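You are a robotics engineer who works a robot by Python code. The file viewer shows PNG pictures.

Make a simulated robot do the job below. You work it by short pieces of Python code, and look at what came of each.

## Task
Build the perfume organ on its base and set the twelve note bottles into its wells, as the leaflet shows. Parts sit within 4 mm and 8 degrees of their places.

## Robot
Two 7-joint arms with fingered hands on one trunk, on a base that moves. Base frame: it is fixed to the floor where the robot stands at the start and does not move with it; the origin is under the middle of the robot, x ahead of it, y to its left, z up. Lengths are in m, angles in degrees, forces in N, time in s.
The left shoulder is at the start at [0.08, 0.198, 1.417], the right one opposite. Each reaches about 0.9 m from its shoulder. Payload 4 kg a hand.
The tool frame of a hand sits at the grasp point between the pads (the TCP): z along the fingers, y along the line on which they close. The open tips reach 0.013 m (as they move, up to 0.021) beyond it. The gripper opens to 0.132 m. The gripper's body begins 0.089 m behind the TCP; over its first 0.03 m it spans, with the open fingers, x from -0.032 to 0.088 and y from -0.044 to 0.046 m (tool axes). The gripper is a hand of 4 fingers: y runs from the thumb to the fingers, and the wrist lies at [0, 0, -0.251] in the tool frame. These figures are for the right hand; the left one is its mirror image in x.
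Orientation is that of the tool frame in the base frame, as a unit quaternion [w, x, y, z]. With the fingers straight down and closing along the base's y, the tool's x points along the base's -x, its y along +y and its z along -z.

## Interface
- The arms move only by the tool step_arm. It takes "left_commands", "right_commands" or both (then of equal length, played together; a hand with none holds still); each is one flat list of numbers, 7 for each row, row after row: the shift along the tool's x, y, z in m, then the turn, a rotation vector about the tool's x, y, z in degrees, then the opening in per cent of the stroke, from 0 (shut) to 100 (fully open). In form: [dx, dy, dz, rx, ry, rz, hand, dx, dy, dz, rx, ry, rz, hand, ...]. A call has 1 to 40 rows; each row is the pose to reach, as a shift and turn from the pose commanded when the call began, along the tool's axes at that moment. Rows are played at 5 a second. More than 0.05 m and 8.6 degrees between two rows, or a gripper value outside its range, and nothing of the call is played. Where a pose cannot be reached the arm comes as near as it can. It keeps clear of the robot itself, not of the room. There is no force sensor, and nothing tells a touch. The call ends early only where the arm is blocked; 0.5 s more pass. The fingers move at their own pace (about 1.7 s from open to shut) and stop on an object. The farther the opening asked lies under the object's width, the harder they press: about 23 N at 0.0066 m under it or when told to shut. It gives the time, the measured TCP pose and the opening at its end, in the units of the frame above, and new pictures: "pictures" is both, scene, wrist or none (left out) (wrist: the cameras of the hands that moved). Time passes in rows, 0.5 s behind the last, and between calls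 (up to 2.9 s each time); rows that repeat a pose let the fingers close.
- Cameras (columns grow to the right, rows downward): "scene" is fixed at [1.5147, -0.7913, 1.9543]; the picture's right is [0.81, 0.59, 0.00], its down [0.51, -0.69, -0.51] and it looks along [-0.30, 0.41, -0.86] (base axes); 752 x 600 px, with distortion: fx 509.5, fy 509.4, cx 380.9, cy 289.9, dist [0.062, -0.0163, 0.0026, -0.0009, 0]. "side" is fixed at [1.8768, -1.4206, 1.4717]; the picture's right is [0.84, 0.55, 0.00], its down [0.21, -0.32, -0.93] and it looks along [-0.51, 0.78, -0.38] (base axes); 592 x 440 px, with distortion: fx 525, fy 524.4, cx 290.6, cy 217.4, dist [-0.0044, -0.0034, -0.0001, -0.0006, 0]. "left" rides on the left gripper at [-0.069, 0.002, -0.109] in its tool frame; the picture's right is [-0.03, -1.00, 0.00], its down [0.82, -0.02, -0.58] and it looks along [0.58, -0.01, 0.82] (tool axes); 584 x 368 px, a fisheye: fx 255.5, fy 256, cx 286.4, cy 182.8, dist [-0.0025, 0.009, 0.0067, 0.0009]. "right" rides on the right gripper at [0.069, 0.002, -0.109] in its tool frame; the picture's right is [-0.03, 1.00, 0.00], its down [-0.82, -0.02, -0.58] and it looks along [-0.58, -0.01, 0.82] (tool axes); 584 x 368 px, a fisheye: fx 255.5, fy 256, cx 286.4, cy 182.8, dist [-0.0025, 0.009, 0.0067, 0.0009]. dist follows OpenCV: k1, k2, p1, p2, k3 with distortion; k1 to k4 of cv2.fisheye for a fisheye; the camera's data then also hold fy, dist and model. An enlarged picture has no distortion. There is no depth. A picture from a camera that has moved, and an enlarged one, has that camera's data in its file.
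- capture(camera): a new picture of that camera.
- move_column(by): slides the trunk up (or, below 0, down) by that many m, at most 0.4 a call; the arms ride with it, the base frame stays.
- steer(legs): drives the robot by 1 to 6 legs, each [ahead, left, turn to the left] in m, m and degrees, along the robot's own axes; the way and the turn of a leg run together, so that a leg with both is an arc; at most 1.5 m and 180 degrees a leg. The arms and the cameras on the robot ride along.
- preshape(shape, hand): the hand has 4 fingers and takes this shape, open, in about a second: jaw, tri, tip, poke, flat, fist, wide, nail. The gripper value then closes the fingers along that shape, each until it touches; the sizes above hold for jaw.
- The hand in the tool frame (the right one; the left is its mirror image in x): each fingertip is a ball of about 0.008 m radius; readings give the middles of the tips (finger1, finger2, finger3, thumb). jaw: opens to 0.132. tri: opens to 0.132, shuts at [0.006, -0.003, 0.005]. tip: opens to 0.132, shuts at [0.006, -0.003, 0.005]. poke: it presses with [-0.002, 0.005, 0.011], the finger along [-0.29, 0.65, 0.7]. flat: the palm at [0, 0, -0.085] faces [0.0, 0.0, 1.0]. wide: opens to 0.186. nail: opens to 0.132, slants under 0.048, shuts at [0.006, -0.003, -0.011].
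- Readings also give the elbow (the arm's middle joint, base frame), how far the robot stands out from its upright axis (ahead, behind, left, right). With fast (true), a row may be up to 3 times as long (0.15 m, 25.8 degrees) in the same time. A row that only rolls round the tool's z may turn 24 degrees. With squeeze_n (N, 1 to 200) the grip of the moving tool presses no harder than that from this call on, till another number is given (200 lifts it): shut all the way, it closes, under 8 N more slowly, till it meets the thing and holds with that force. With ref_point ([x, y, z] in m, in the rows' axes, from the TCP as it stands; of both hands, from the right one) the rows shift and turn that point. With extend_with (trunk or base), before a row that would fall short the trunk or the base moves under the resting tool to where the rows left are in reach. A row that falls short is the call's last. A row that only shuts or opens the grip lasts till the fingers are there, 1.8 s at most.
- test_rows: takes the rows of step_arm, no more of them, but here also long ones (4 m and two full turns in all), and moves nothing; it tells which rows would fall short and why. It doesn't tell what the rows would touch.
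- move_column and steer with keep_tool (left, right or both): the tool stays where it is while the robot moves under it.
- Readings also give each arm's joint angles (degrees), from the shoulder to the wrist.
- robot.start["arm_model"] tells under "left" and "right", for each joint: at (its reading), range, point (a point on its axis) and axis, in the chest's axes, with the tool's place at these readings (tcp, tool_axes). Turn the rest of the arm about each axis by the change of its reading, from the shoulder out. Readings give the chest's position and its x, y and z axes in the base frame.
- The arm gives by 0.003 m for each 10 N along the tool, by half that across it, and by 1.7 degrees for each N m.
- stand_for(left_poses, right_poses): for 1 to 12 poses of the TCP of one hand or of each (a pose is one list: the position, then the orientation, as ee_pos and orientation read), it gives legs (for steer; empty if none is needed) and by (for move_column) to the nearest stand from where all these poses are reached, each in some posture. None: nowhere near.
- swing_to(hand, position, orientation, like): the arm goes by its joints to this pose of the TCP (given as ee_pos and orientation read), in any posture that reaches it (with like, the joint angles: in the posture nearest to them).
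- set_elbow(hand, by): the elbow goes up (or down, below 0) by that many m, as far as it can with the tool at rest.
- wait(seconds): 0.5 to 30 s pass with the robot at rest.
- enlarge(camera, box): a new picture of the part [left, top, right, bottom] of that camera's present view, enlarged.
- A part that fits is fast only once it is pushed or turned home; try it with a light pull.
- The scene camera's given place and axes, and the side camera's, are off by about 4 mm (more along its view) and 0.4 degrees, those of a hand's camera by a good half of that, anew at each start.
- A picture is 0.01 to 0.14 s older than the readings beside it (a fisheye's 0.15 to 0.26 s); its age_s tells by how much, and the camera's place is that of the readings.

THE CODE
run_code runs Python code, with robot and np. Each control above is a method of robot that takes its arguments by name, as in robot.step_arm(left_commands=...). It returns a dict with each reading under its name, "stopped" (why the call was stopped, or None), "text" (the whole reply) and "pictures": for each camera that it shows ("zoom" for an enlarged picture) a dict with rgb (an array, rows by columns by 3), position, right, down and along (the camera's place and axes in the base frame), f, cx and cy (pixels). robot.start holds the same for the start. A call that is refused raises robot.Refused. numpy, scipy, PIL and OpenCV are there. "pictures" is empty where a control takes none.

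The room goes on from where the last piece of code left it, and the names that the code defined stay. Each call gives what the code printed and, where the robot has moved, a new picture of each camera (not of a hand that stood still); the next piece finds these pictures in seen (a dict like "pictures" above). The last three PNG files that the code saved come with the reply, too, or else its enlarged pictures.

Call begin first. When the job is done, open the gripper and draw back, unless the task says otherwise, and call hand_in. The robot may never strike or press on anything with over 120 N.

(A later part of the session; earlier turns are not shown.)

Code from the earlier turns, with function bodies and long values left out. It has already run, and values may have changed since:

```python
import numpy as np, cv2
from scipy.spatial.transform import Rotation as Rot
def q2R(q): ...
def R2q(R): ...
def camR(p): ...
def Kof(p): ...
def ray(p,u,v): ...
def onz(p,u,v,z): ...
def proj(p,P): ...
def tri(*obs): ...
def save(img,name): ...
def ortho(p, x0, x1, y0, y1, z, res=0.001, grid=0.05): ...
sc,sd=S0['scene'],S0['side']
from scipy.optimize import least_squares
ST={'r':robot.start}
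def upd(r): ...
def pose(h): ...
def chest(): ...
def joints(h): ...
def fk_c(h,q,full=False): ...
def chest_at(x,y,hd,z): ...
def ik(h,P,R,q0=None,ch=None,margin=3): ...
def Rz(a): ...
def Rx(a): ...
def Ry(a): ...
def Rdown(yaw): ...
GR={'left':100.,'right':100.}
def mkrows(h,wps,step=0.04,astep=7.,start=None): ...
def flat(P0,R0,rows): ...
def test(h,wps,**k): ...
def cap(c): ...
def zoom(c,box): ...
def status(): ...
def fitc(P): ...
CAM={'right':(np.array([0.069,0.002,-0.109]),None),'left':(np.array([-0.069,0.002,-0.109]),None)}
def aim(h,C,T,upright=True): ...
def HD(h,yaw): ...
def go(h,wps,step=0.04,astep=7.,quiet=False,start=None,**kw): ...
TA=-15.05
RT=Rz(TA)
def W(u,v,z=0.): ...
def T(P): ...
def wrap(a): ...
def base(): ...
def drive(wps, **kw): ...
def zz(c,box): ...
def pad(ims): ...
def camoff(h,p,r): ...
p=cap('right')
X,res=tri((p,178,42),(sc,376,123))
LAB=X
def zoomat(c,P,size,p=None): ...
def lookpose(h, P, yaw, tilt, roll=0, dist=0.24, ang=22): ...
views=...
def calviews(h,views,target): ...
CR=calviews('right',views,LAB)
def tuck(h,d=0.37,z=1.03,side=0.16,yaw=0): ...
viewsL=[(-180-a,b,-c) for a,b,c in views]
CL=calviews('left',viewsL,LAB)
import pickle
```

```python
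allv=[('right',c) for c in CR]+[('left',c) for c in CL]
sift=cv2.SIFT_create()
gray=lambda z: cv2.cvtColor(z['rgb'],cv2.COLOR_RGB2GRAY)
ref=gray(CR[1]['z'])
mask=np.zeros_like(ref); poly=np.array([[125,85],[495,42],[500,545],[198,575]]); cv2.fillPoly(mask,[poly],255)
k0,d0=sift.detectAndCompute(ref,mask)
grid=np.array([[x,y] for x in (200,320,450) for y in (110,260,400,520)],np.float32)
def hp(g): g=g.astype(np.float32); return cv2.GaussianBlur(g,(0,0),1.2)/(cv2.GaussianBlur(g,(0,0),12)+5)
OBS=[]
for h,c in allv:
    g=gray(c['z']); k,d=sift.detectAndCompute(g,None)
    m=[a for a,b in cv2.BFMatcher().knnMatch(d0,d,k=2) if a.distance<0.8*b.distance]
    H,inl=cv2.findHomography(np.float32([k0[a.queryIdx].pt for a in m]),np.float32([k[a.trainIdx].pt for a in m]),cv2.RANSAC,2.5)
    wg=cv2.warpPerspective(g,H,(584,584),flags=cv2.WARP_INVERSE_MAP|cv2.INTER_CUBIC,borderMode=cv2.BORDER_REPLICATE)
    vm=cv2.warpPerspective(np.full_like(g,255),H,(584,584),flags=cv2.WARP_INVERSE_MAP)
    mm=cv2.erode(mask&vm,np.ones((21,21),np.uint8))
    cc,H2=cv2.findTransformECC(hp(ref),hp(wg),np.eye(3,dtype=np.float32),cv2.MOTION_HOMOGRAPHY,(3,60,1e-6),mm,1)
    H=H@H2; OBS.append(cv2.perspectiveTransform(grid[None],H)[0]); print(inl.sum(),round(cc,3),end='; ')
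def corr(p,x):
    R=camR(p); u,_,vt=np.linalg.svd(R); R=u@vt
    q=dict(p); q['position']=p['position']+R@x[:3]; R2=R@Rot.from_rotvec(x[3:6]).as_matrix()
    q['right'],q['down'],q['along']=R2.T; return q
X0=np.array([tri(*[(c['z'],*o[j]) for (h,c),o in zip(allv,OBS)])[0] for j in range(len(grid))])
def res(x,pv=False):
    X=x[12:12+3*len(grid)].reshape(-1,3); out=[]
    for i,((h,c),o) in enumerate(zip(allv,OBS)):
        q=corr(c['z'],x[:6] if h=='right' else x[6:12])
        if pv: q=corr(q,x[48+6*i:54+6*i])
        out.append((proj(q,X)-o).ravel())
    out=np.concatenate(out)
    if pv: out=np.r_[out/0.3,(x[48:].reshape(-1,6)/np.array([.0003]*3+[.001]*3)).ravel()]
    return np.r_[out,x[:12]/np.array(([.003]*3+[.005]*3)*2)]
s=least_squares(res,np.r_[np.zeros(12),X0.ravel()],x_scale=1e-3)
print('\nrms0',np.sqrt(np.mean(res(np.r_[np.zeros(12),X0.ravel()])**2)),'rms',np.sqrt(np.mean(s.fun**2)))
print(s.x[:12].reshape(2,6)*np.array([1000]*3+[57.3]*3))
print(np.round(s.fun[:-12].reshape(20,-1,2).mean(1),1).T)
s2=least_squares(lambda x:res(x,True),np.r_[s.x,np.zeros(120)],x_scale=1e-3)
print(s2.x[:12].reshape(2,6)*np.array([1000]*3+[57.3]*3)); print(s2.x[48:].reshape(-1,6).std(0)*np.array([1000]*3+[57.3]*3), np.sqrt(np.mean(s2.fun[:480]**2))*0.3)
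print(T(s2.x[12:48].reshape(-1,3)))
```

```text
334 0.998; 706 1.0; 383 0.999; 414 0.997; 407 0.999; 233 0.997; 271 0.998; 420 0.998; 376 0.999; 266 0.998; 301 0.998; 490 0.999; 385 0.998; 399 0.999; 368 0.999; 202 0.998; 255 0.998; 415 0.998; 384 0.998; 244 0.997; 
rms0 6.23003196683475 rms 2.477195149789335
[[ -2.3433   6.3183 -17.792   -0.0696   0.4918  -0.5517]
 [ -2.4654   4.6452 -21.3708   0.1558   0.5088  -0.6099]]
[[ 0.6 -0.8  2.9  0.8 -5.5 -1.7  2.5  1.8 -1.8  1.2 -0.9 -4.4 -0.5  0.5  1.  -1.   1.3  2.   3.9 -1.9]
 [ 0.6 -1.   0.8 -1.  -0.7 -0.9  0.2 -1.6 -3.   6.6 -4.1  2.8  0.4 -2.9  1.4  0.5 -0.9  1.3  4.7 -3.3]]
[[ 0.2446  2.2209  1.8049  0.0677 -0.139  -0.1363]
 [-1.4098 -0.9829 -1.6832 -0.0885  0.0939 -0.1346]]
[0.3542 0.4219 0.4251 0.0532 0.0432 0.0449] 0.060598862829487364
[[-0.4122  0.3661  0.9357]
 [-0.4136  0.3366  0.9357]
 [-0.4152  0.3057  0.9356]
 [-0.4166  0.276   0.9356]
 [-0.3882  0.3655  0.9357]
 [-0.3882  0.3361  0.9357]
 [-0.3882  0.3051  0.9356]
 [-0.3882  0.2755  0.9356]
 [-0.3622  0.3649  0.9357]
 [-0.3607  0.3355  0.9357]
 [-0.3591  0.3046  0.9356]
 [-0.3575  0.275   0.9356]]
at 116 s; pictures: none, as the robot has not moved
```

```python
LAB=W(-0.388,0.32,0.9357)
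def calviews2(h,views,target):
    out=[]
    for v in views:
        P,R=lookpose(h,target,*v); q,e,ea=ik(h,P,R)
        if e>1 or ea>0.5 or P[2]<0.975: print('skip',v); continue
        if not go(h,[(P,R)],quiet=True): break
        r=upd(robot.wait(seconds=0.7)); p=cap(h); z=zoomat(h,target,130*0.24/v[3],p)
        out.append(dict(r=r,p=p,z=z,v=v))
    return out
v2=[(-90,20,0,0.36,20),(-90,5,0,0.18,15),(-90,25,0,0.35,5),(-90,10,0,0.2,30),(-130,20,0,0.34,30),(-130,5,0,0.18,15),(-60,20,0,0.34,30),(-60,5,0,0.18,10)]
CL2=calviews2('left',[(-180-a,b,-c,d,e) for a,b,c,d,e in v2],LAB)
go('left',[tuck('left',z=1.04,side=0.2)])
drive([(-0.2,0.93,-90)])
CR2=calviews2('right',v2,LAB)
go('right',[tuck('right',z=1.04,side=0.2)])
print(len(CL2),len(CR2))
for h,c in [('right',c) for c in CR2]+[('left',c) for c in CL2]:
    g=gray(c['z']); k,d=sift.detectAndCompute(g,None)
    m=[a for a,b in cv2.BFMatcher().knnMatch(d0,d,k=2) if a.distance<0.8*b.distance]
    H,inl=cv2.findHomography(np.float32([k0[a.queryIdx].pt for a in m]),np.float32([k[a.trainIdx].pt for a in m]),cv2.RANSAC,2.5)
    wg=cv2.warpPerspective(g,H,(584,584),flags=cv2.WARP_INVERSE_MAP|cv2.INTER_CUBIC,borderMode=cv2.BORDER_REPLICATE)
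    vm=cv2.warpPerspective(np.full_like(g,255),H,(584,584),flags=cv2.WARP_INVERSE_MAP)
    mm=cv2.erode(mask&vm,np.ones((21,21),np.uint8))
    cc,H2=cv2.findTransformECC(hp(ref),hp(wg),np.eye(3,dtype=np.float32),cv2.MOTION_HOMOGRAPHY,(3,60,1e-6),mm,1)
    H=H@H2; OBS.append(cv2.perspectiveTransform(grid[None],H)[0]); allv.append((h,c)); print(inl.sum(),round(cc,3),end='; ')
n=len(allv)
s3=least_squares(lambda x:res(x,True),np.r_[s2.x,np.zeros(6*(n-20))],x_scale=1e-3)
sc6=np.array([1000]*3+[57.3]*3)
print(); print(s3.x[:12].reshape(2,6)*sc6); print(s3.x[48:].reshape(-1,6).std(0)*sc6, np.sqrt(np.mean(s3.fun[:24*n]**2))*0.3)
cov=np.linalg.inv(s3.jac.T@s3.jac); print(np.sqrt(np.diag(cov))[:12].reshape(2,6)*sc6)
print(T(s3.x[12:48].reshape(-1,3))[[0,3,8]])
```

```text
left at [0.9137 0.3692 1.0414] err mm [-1.5  3.6  1.4] deg 0.2 w 0.1316 q [0.5, -49.0, 80.7, 82.8, 116.8, 151.8, 26.5]
base [ -0.1906   0.9267 -89.65  ]
right at [0.8741 0.3739 1.0418] err mm [-3.   2.2  1.8] deg 0.6 w 0.1316 q [0.4, -48.3, 81.6, 80.9, 117.2, 151.2, 27.0]
8 8
319 0.998; 393 0.998; 410 0.999; 300 0.998; 78 0.997; 376 0.997; 98 0.997; 371 0.997; 285 0.998; 390 0.998; 394 0.998; 262 0.997; 104 0.997; 399 0.998; 74 0.997; 392 0.996; 
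[[ 0.4911  2.0254  2.8703  0.0881 -0.1392 -0.1448]
 [-1.1568 -1.3013 -0.819  -0.1137  0.09   -0.155 ]]
[0.4352 0.4451 0.5611 0.0511 0.0523 0.0462] 0.07472413306175085
[[0.1806 0.2466 0.3542 0.0324 0.0455 0.0462]
 [0.183  0.2464 0.3558 0.0324 0.0457 0.0461]]
[[-0.4122  0.3659  0.9357]
 [-0.4166  0.2763  0.9356]
 [-0.3625  0.3648  0.9357]]
at 164 s; pictures: scene, right, left, side, 219_zoom.png, 223_zoom.png, 227_zoom.png
```

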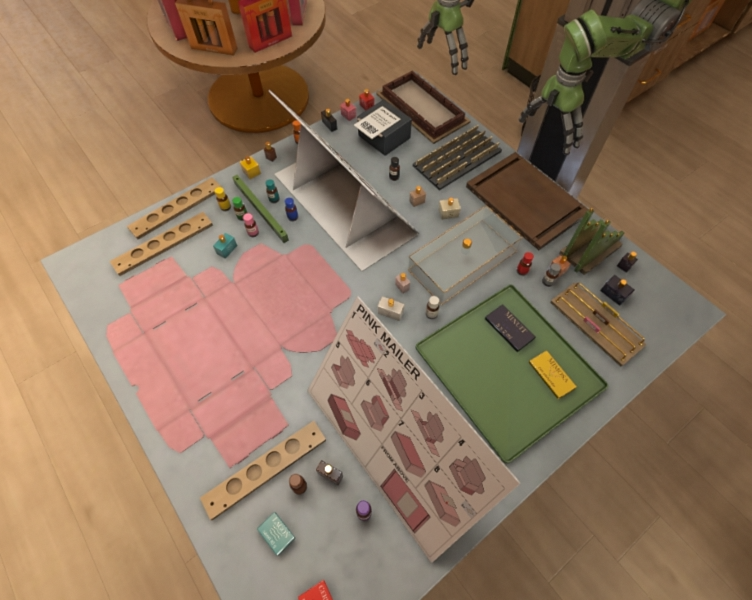

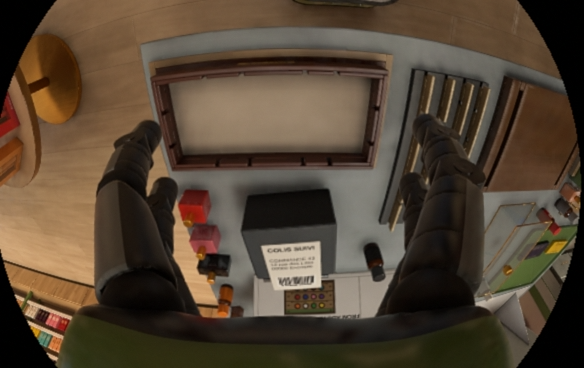

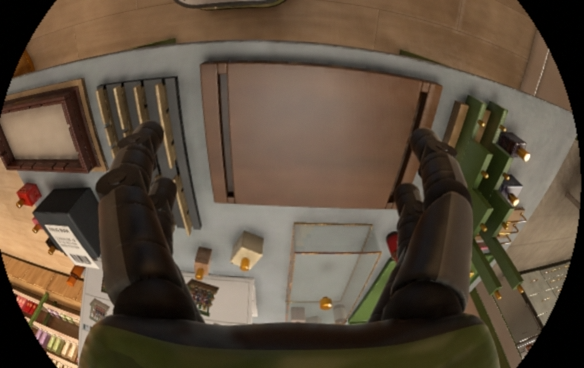

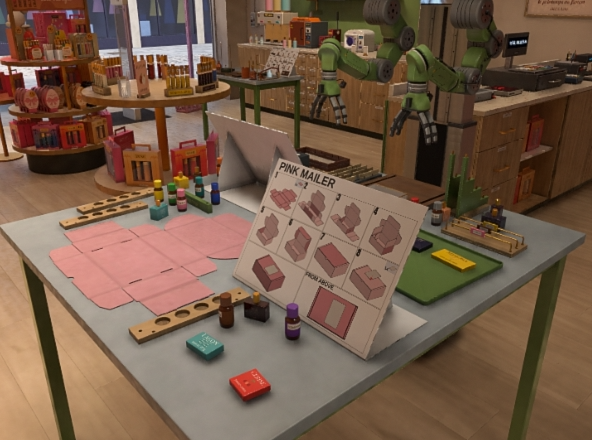

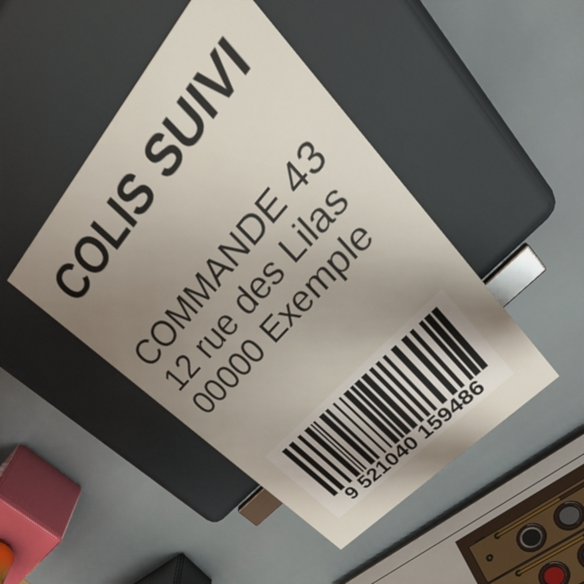

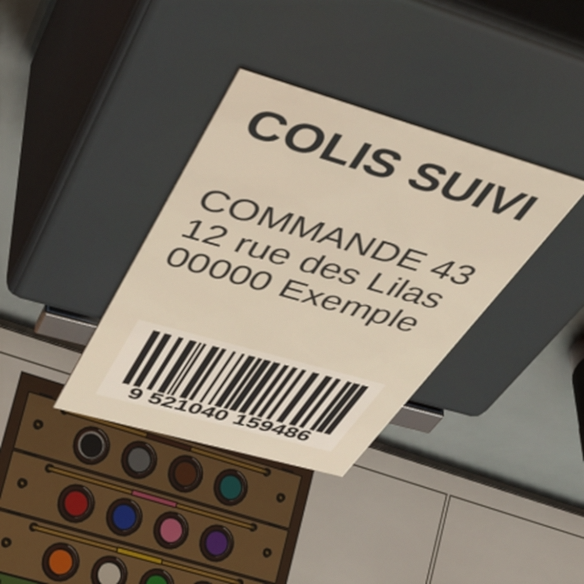

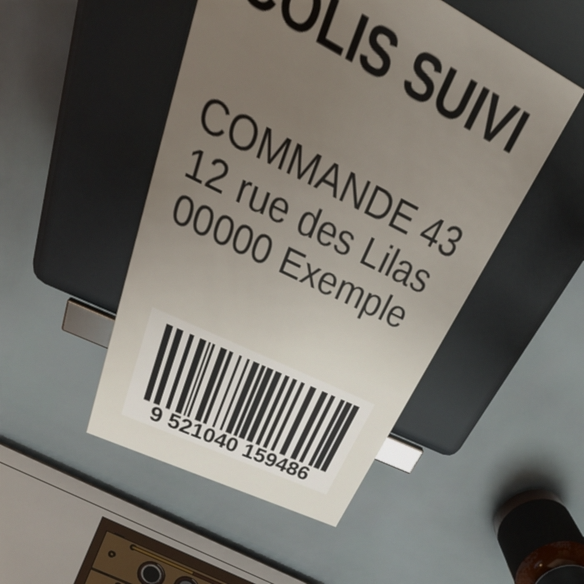

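```python
CORR={'right':s3.x[:6].copy(),'left':s3.x[6:12].copy(),'scene':np.zeros(6),'side':np.zeros(6)}
NOM={}
for h in ['left','right']:
    ts=[];Rs=[]
    for hh,c in allv:
        if hh==h:
            P,R=np.array(c['r'][h+'_ee_pos']),q2R(c['r'][h+'_orientation']); ts.append(R.T@(c['p']['position']-P)); Rs.append(R.T@camR(c['p']))
    NOM[h]=(np.mean(ts,0),Rot.from_matrix(Rs).mean().as_matrix()); print(NOM[h],np.std(ts,0))
tm=(NOM['right'][0]+NOM['left'][0]*[-1,1,1])/2; print(tm)
NOM['right']=(tm,NOM['right'][1]); NOM['left']=(tm*[-1,1,1],NOM['left'][1])
CAMT={h:(NOM[h][0]+NOM[h][1]@CORR[h][:3],NOM[h][1]@Rot.from_rotvec(CORR[h][3:]).as_matrix()) for h in NOM}
pickle.dump((CORR,NOM,CAMT),open('/workdir/cal2.pkl','wb'))
h5=r'''
def fix(c,p):
    q=corr(p,CORR[c]); q['position']=T(q['position'])
    for k in ('right','down','along'): q[k]=q[k]@RT
    q['cam']=c
    if c in CAMT:
        R=camR(q)@CAMT[c][1].T; q['tool']=(q['position']-R@CAMT[c][0],R)
    return q
def pic(c): return fix(c,cap(c))
def zm(c,box): return fix(c,zoom(c,box))
def zat(c,P,size,p=None):
    p=p or pic(c); u,v=proj(p,P)[0]; H,Wd=p['rgb'].shape[:2]
    w=size; hh=size if c in CAMT else size*H/Wd
    l=int(np.clip(u-w/2,0,Wd-w)); t=int(np.clip(v-hh/2,0,H-hh))
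    return zm(c,[l,t,l+w,t+hh])
def tp(h): return pic(h)['tool']
def RD(h,yaw,tilt=0,roll=0): return Rz(yaw)@Ry(-tilt)@Rx(roll)@HD(h,0)
def ikT(h,P,R,b=None,q0=None,z=None):
    ch=None if b is None else chest_at(*W(b[0],b[1])[:2],b[2]+TA,z or ST['r']['chest position'][2])
    q,e,ea=ik(h,W(*P),RT@R,q0=q0,ch=ch); return np.round(q),round(e,1),round(ea,1)
def mv(h,wps,step=0.04,astep=7.,quiet=False,start=None,settle=0,**kw):
    S=start if start is not None else tp(h)
    rows=mkrows(h,wps,step,astep,start=S); rows+=[rows[-1]]*settle
    while rows:
        P0,R0=S; n=0
        while n<min(40,len(rows)) and np.degrees(Rot.from_matrix(R0.T@rows[n][1]).magnitude())<130: n+=1
        part=rows[:n]; rows=rows[n:]
        r=upd(robot.step_arm(**{h+'_commands':flat(P0,R0,part)},**kw)); GR[h]=part[-1][2]; S=part[-1][:2]
        P,R=tp(h); e=P-S[0]; ea=np.degrees(Rot.from_matrix(S[1].T@R).magnitude())
        if r.get('stopped') or np.linalg.norm(e)>0.012 or ea>3:
            print('SHORT',e,ea,r['text'][:400]); return False
    if not quiet: print(h,'at',P,'err mm',np.round(e*1000,1),'deg %.1f'%ea,'w',r[h+'_grip_width'],'q',np.round(r[h+'_joint angles']))
    return True
def tst(h,wps,**k):
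    S=tp(h); rows=mkrows(h,wps,start=S,**k)
    if len(rows)>40: rows=[rows[int(i)] for i in np.linspace(0,len(rows)-1,40)]
    return robot.test_rows(**{h+'_commands':flat(*S,rows)})['text'].split('\n')[0]
def look(h,P,yaw,tilt=0,roll=0,dist=0.24,ang=22):
    R=RD(h,yaw,tilt,roll); s=-1 if h=='right' else 1
    d=np.array([s*np.sin(np.radians(ang)),0,np.cos(np.radians(ang))])
    return np.array(P)-R@(CAMT[h][0]+d*dist),R
def tuckT(h,d=0.37,z=1.04,side=0.18,yaw=0,tilt=0):
    u,v,hd=base(); s=1 if h=='left' else -1
    return np.array([u,v,0])+Rz(hd)@np.array([d,s*side,z]),RD(h,hd+yaw,tilt)
def orth(p,u0,u1,v0,v1,z,res=0.0003,grid=0.01,lab=2):
    # seen from the +v side: +u to the left, +v downward
    us=np.arange(u1,u0,-res);vs=np.arange(v0,v1,res); U,V=np.meshgrid(us,vs)
    uv=proj(p,np.stack([U.ravel(),V.ravel(),np.full(U.size,z)],1)).astype(np.float32)
    im=cv2.remap(p['rgb'],uv[:,0].reshape(U.shape),uv[:,1].reshape(U.shape),cv2.INTER_CUBIC).copy()
    if grid:
        for i in range(int(np.ceil(v0/grid)),int(np.floor(v1/grid))+1):
            r=int(round((i*grid-v0)/res))
            if i%lab==0: cv2.putText(im,'%.2f'%(i*grid),(1,r+4),0,0.4,(255,255,0),1)
            for j in range(int(np.ceil(u0/grid)),int(np.floor(u1/grid))+1):
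                c=int(round((u1-j*grid)/res)); cv2.drawMarker(im,(c,r),(0,255,255),cv2.MARKER_CROSS,3,1)
        for j in range(int(np.ceil(u0/grid)),int(np.floor(u1/grid))+1):
            if j%lab==0: cv2.putText(im,'%.2f'%(j*grid),(int(round((u1-j*grid)/res))-16,12),0,0.4,(255,255,0),1)
    return im
def over(p,lines=(),pts=(),col=(0,255,255),gain=1.,im=None,up=1):
    if im is None:
        im=np.clip(255*(p['rgb']/255.)**(1/gain),0,255).astype(np.uint8)
        if up!=1: im=cv2.resize(im,None,fx=up,fy=up,interpolation=cv2.INTER_CUBIC)
    im=np.ascontiguousarray(im)
    for L in lines:
        L=np.array(L,float)
        if len(L)<12: L=np.vstack([np.linspace(L[i],L[i+1],8) for i in range(len(L)-1)])
        uv=np.clip((proj(p,L)+.5)*up-.5,-3000,3000); cv2.polylines(im,[np.round(uv*16).astype(np.int32)],False,col,1,cv2.LINE_AA,4)
    for P in pts:
        uv=np.clip((proj(p,P)[0]+.5)*up-.5,-3000,3000); cv2.drawMarker(im,(int(round(uv[0])),int(round(uv[1]))),col,cv2.MARKER_CROSS,9,1)
    return im
def circ(c,r,R=np.eye(3),n=40):
    a=np.linspace(0,2*np.pi,n); return np.array(c)+np.stack([r*np.cos(a),r*np.sin(a),0*a],1)@R.T
def gam(im,g=1.5): return (255*(im/255.)**(1/g)).astype(np.uint8)
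'''
open('/workdir/h5.py','w').write(h5); exec(h5)
drive([(0.03,0.93,-90)])
print(tp('left'),tp('right'))
```

```text
(array([-0.0696,  0.0015, -0.1092]), array([[-0.026 ,  0.8164,  0.577 ],
       [-0.9997, -0.0213, -0.0149],
       [ 0.0001, -0.5772,  0.8166]])) [0.0012 0.0013 0.0013]
(array([ 0.0696,  0.0009, -0.1097]), array([[-0.0251, -0.8161, -0.5774],
       [ 0.9997, -0.0203, -0.0148],
       [ 0.0003, -0.5776,  0.8163]])) [0.0009 0.0011 0.0008]
[ 0.0696  0.0012 -0.1094]
base [  0.0294   0.9291 -89.85  ]
(array([0.2313, 0.5667, 1.041 ]), array([[ 0.0061, -1.    , -0.0033],
       [-1.    , -0.006 , -0.0027],
       [ 0.0026,  0.0033, -1.    ]])) (array([-0.1676,  0.5598,  1.041 ]), array([[-0.0011,  1.    , -0.0017],
       [ 1.    ,  0.0011, -0.0004],
       [-0.0004, -0.0017, -1.    ]]))
at 166 s; pictures: scene, right, left, side
```

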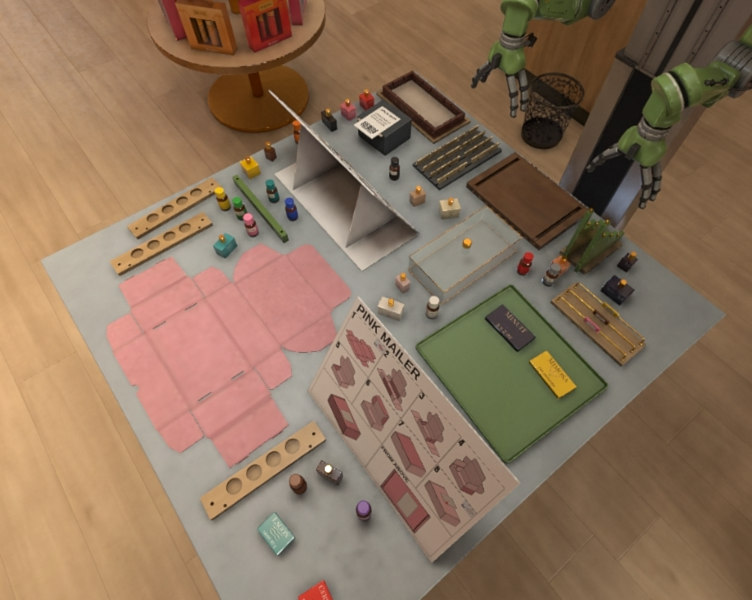

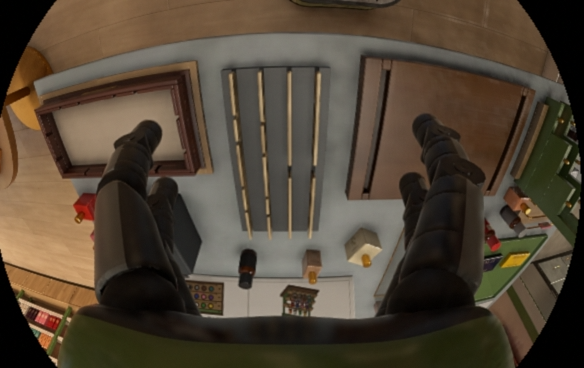

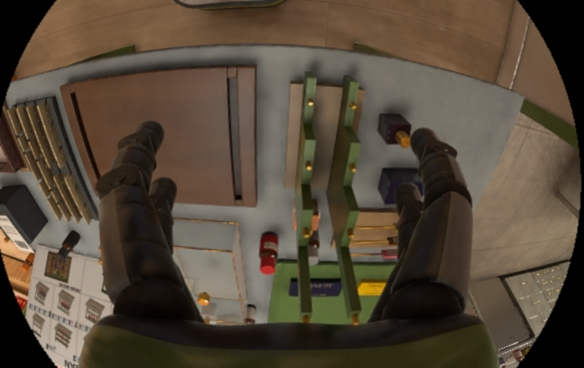

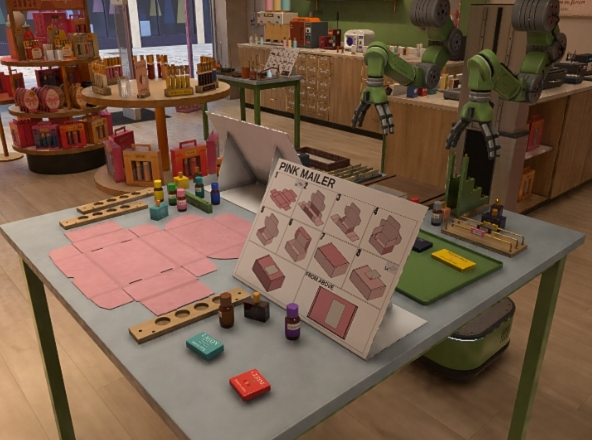

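```python
A1=zm('left',[270,50,390,170]); A2=zm('left',[270,150,390,270]); A3=zm('left',[280,240,380,340])
save(gam(pad([A1['rgb'],A2['rgb'],A3['rgb']])),'a.png')
B1=zm('left',[160,50,330,220]); B2=zm('right',[300,45,470,215])
save(gam(pad([B1['rgb'],B2['rgb']])),'b.png')
C1=zm('side',[425,145,515,235])
save(gam(C1['rgb']),'c.png')
```

```text
at 166 s; pictures: a.png, b.png, c.png
```

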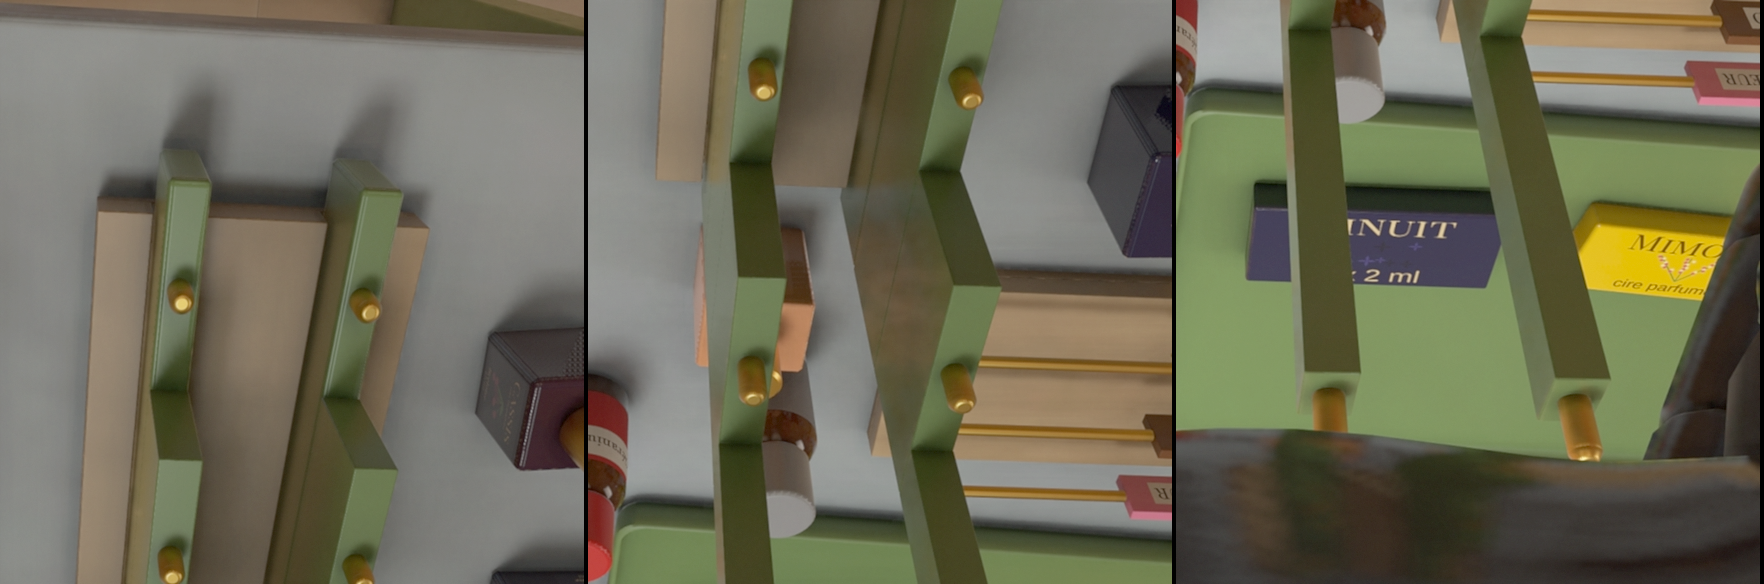

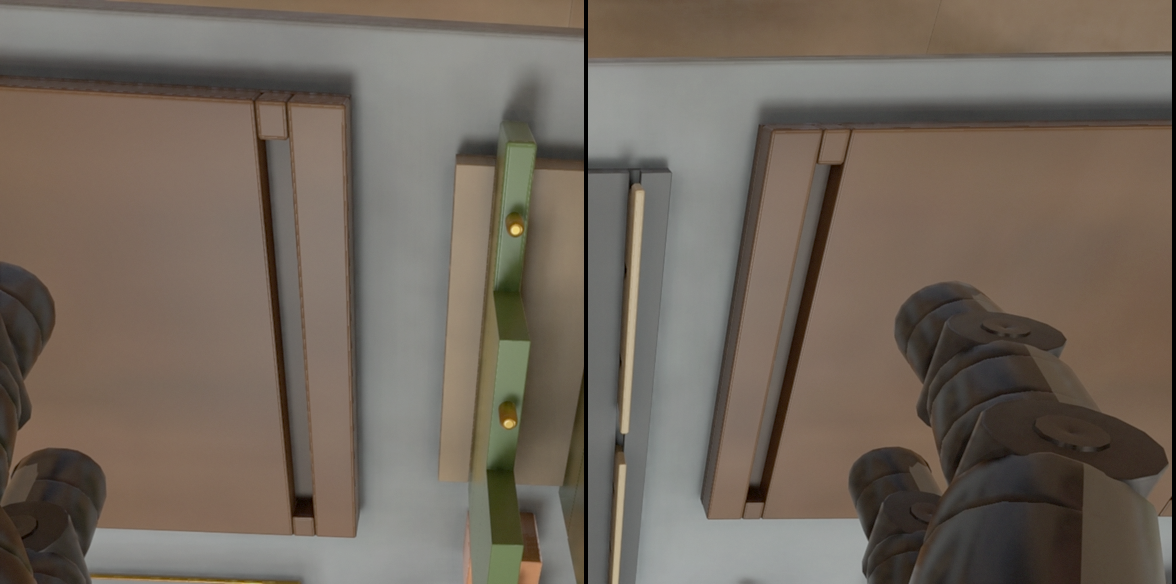

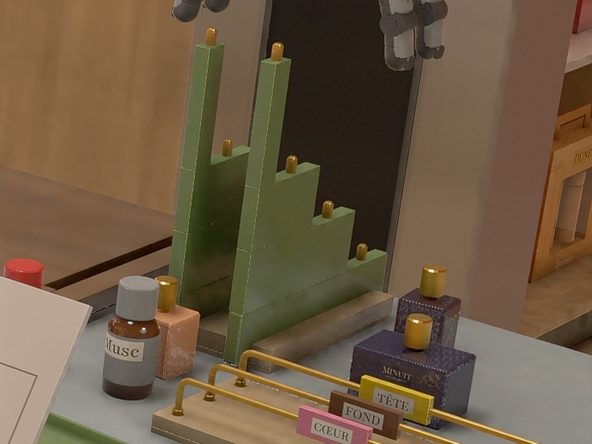

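```python
mv('left',[([0.24,0.66,1.05],RD('left',-90,10))])
P,R=look('right',[0.24,0.52,0.94],0,tilt=30,dist=0.27,ang=25); print(P,ikT('right',P,R))
P2,R2=look('right',[0.24,0.52,0.94],-20,tilt=20,dist=0.28,ang=28); print(P2,ikT('right',P2,R2))
print(tst('right',[(P2,R2)]))
```

```text
left at [0.2395 0.6598 1.0527] err mm [-0.5 -0.2  2.7] deg 0.4 w 0.1316 q [  5. -67.  61. 125. 127. 140.  31.]
[0.1304 0.5184 1.0343] (array([-27., -11.,  46.,  84., 161., 129.,  -9.]), np.float64(0.0), np.float64(0.0))
[0.1373 0.5557 1.0483] (array([-40., -29.,  73.,  73., 147., 124.,  20.]), np.float64(0.0), np.float64(0.0))
every row is in reach
at 168 s; pictures: scene, left, side
```

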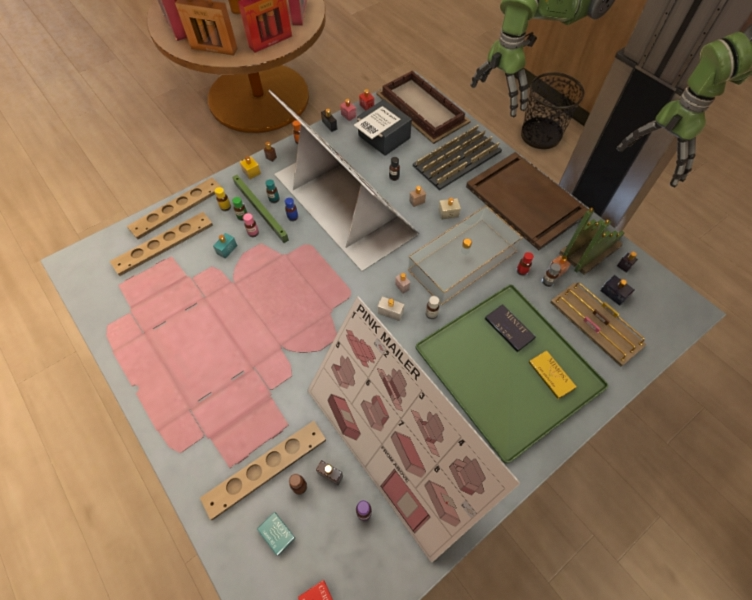

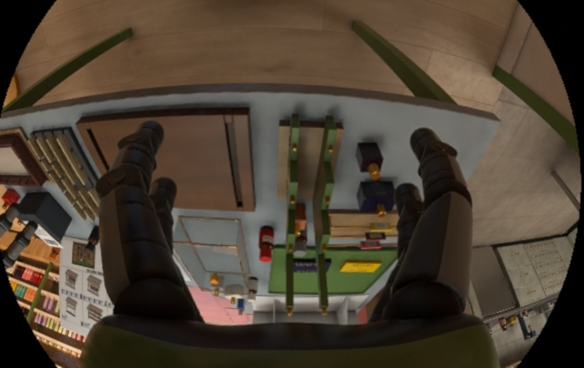

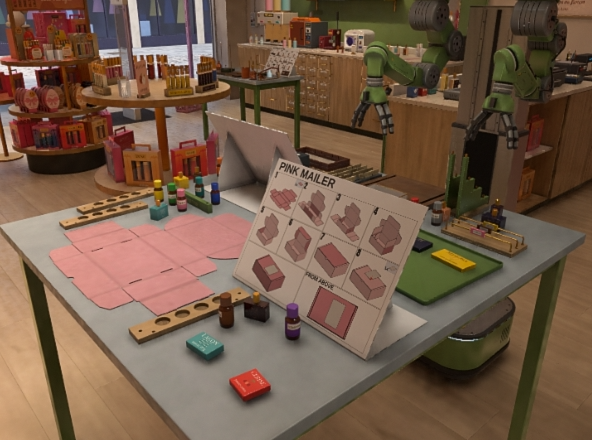

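```python
A4=zm('left',[255,105,375,225]); A5=zm('left',[255,210,375,330])
P,R=look('right',[0.24,0.5,0.95],0,tilt=25,dist=0.31,ang=35); print(P,ikT('right',P,R))
mv('right',[(P,R)])
D0=pic('right'); D1=zat('right',[0.24,0.5,0.95],190)
save(gam(pad([A4['rgb'],A5['rgb']])),'a.png'); save(gam(cv2.resize(D1['rgb'],None,fx=2,fy=2,interpolation=cv2.INTER_CUBIC)),'b.png')
```

```text
[0.0774 0.4984 1.0349] (array([-21., -23.,  71.,  64., 159., 127., -17.]), np.float64(0.0), np.float64(0.0))
right at [0.079  0.4981 1.0343] err mm [ 1.6 -0.3 -0.6] deg 0.3 w 0.1316 q [-22. -22.  69.  66. 158. 127. -17.]
at 171 s; pictures: scene, right, left, side, a.png, b.png
```

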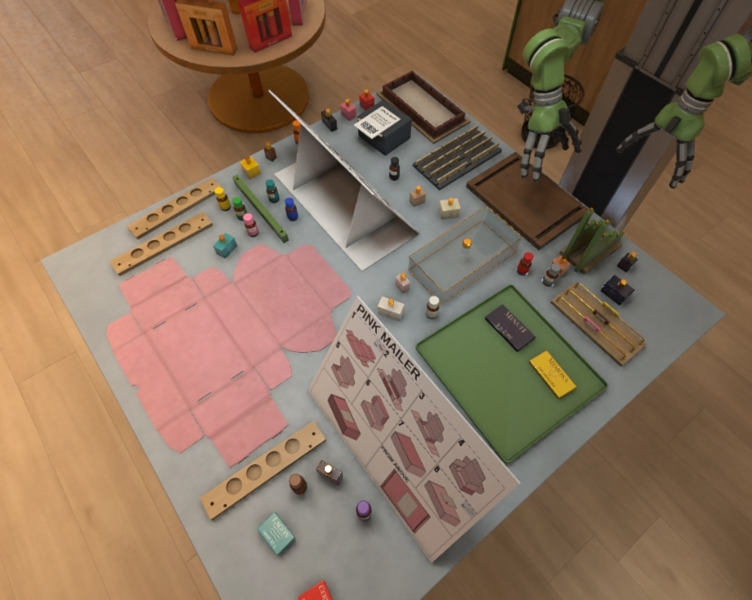

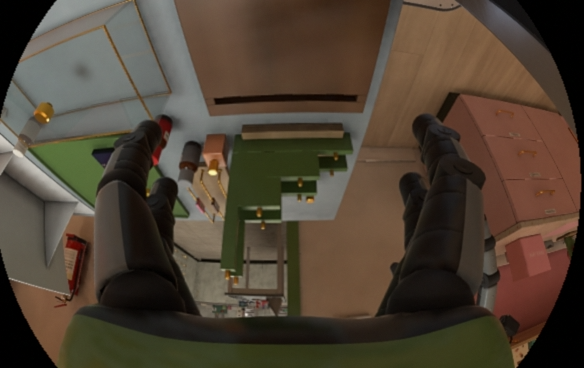

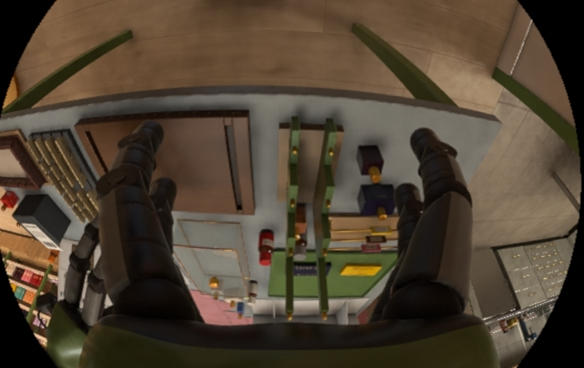

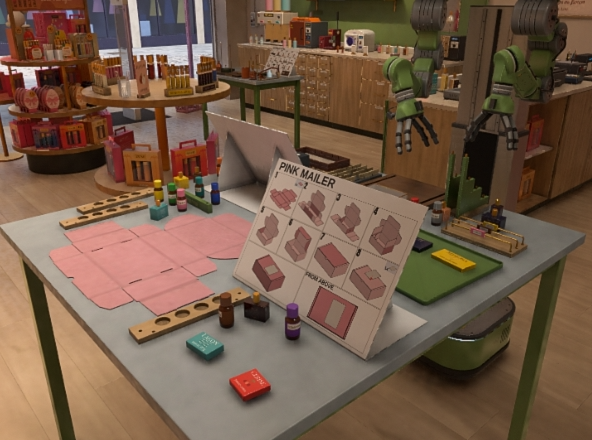

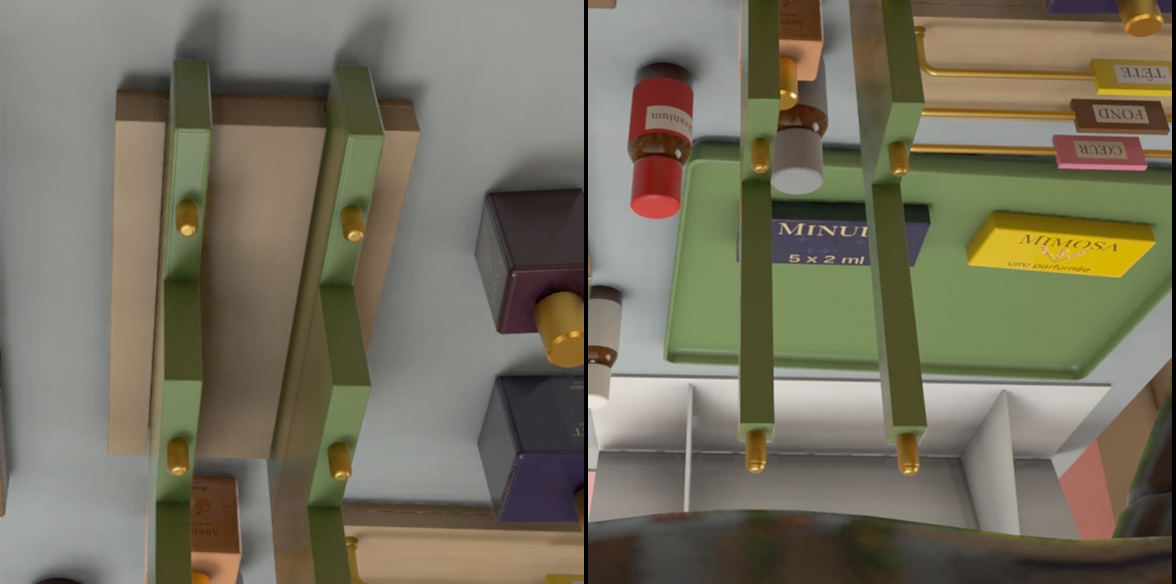

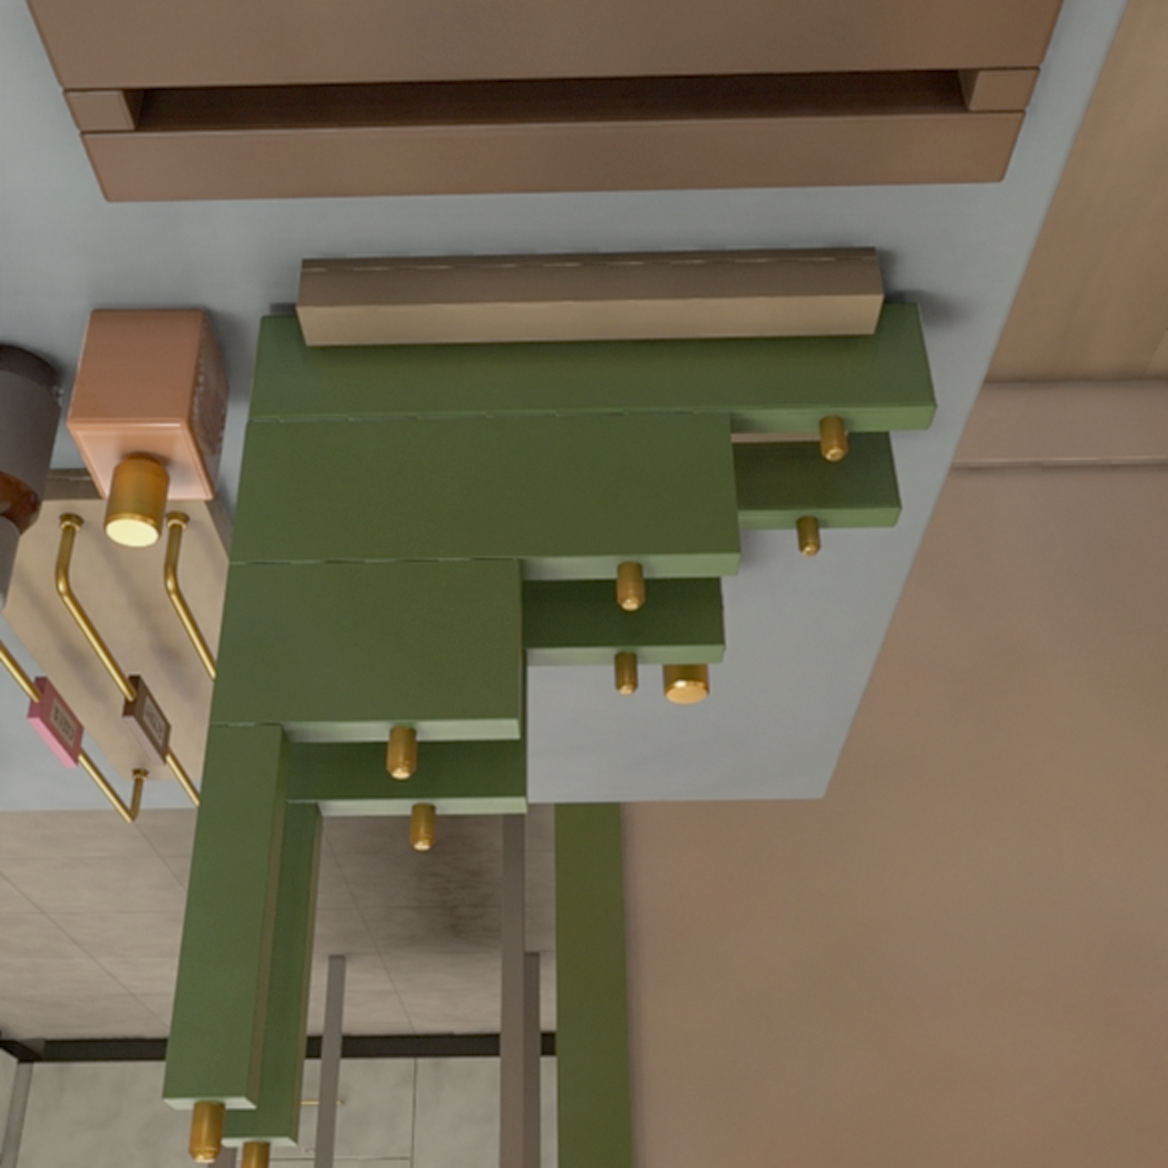

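```python
h2x=lambda x,y:((x+.5)/2-.5,(y+.5)/2-.5)
pts={
'st1':[(D1,*h2x(936,405)),(A1,169,182),(A4,175,128)],
'st1b':[(D1,*h2x(930,428)),(A1,211,183),(A4,212,129)],
'st2':[(D1,*h2x(740,552)),(A1,160,461),(A4,165,381)],
'st2b':[(D1,*h2x(737,574)),(A1,202,462),(A4,202,381)],
'st3':[(D1,*h2x(519,718)),(A2,150,277),(A5,160,100)],
'st3b':[(D1,*h2x(521,738)),(A2,197,278),(A5,191,100)],
'post':[(D1,*h2x(249,1096)),(A3,129,373),(A5,153,424)],
'postb':[(D1,*h2x(255,1108)),(A3,184,374),(A5,187,424)],
'botf':[(D1,*h2x(918,303)),(A1,162,151),(A4,174,60)],
'peg1':[(D1,*h2x(835,455)),(A1,181,304),(A4,187,231)],
'peg2':[(D1,*h2x(631,604)),(A1,172,573),(A4,177,470)],
'peg3':[(D1,*h2x(402,773)),(A2,165,397),(A5,173,169)],
'peg4':[(D1,*h2x(205,1158)),(A5,168,470)],
'P2peg1':[(D1,*h2x(809,550)),(A1,370,312),(A4,355,236)],
'P2peg2':[(D1,*h2x(626,690)),(A2,383,95),(A4,342,475)],
'P2peg3':[(D1,*h2x(422,845)),(A2,376,405),(A5,312,173)],
'slotLf_in':[(D1,*h2x(959,70)),(B1,258,138)],
'slotLf_out':[(D1,*h2x(968,111)),(B1,290,139)],
'slotLb_in':[(D1,*h2x(123,89)),(B1,292,517)],
'slotLb_out':[(D1,*h2x(135,130)),(B1,315,518)],
'baseLf':[(D1,*h2x(1001,181)),(B1,345,107)],
'baseLb':[(D1,*h2x(106,201)),(B1,355,536)],
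}
X={}
for k,o in pts.items():
    X[k],e=tri(*o); print(k,X[k],e)
def onplane(p,u,v,P0,n):
    o,d=ray(p,u,v); return o+d*np.dot(np.array(P0)-o,n)/np.dot(d,n)
n=np.cross(X['st1']-X['post'],[0,0,1]); n/=np.linalg.norm(n)
for k,xy in dict(botb=(262,317),postback=(163,1098),postroot=(281,725),s2root=(520,560),s1root=(730,413)).items(): print(k,onplane(D1,*h2x(*xy),X['st1'],n))
```

```text
st1 [0.248  0.5853 0.897 ] [0.0007, 0.0019, 0.0015]
st1b [0.2573 0.5856 0.8972] [0.001, 0.0021, 0.0015]
st2 [0.2473 0.5358 0.9378] [0.0006, 0.0021, 0.0018]
st2b [0.2567 0.536  0.9379] [0.0005, 0.002, 0.0017]
st3 [0.2464 0.4866 0.9783] [0.0001, 0.002, 0.0019]
st3b [0.2558 0.4868 0.9785] [0.0001, 0.002, 0.0021]
post [0.2459 0.4375 1.0541] [0.0003, 0.002, 0.0022]
postb [0.2555 0.4369 1.0541] [0.0008, 0.0019, 0.0023]
botf [0.2483 0.5856 0.8647] [0.0005, 0.0019, 0.0016]
peg1 [0.2521 0.5611 0.9079] [0.0003, 0.0018, 0.0016]
peg2 [0.2515 0.5118 0.9477] [0.0005, 0.0019, 0.0021]
peg3 [0.251  0.4621 0.9879] [0.0005, 0.0018, 0.002]
peg4 [0.2484 0.4301 1.0638] [0.001, 0.001]
P2peg1 [0.2961 0.5607 0.9078] [0.0005, 0.002, 0.0017]
P2peg2 [0.2953 0.5116 0.948 ] [0.0005, 0.0019, 0.0019]
P2peg3 [0.2945 0.4619 0.9884] [0.0004, 0.0021, 0.0022]
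slotLf_in [0.1661 0.5778 0.8755] [0.0015, 0.0015]
slotLf_out [0.1765 0.5799 0.8766] [0.0004, 0.0004]
slotLb_in [0.1638 0.4116 0.8792] [0.0003, 0.0003]
slotLb_out [0.1746 0.4109 0.8786] [0.0003, 0.0003]
baseLf [0.1958 0.591  0.8768] [0.0007, 0.0007]
baseLb [0.1934 0.3998 0.8787] [0.0008, 0.0008]
botb [0.2456 0.4212 0.8671]
postback [0.2456 0.4215 1.0547]
postroot [0.2458 0.4364 0.9793]
s2root [0.2466 0.4865 0.939 ]
s1root [0.2473 0.5365 0.8983]
at 171 s; pictures: none, as the robot has not moved
```

```python
h5=h5.replace("""        P,R=tp(h); e=P-S[0]""","""        if not rows and not r.get('stopped'): upd(robot.wait(seconds=0.6))
        P,R=tp(h); e=P-S[0]""")
open('/workdir/h5.py','w').write(h5); exec(h5)
def rest(t=0.7): return upd(robot.wait(seconds=t))
rest()
D1b=zat('right',[0.24,0.5,0.95],190); A4b=zm('left',[255,105,375,225]); A5b=zm('left',[255,210,375,330])
for a,b in [(D1,D1b),(A4,A4b),(A5,A5b)]:
    print(a['position'],b['position'],a['cx'],b['cx'],a['cy'],b['cy'],cv2.phaseCorrelate(gray(a).astype(np.float32),gray(b).astype(np.float32)), np.degrees(Rot.from_matrix(camR(a).T@camR(b)).as_rotvec()))
for k in ['st1','st3','post']:
    print(k,[np.round(proj(p,X[k])[0]-[u,v],1) for p,u,v in pts[k]])
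```

```text
[-0.0266  0.4999  1.1048] [-0.0252  0.5001  1.1033] 276.4 279.5 294.7 297.9 ((-2.8603030925987127, -2.2764041838369735), 0.5668522954728868) [-0.1892  0.1662  0.0423]
[0.2377 0.7491 1.1479] [0.2378 0.7476 1.1439] 148.4 148.4 381.7 381.7 ((-0.9535116236322096, -0.05870696172388534), 0.19227752083672417) [ 0.1491  0.0997 -0.0337]
[0.2377 0.7491 1.1479] [0.2378 0.7476 1.1439] 153.7 153.7 -109.7 -109.7 ((0.08280501150835562, 15.196121877195253), 0.6729037224663629) [ 0.1491  0.0997 -0.0337]
st1 [array([-1.2,  1. ]), array([-8. , -2.2]), array([ 5.8, -0.7])]
st3 [array([-0.1,  0.3]), array([-9.9, -2.1]), array([6.4, 1. ])]
post [array([ 0.4, -0.8]), array([-11.3,  -4.4]), array([6.9, 3.9])]
at 172 s; pictures: scene, side, 257_zoom.png, 258_zoom.png, 259_zoom.png
```

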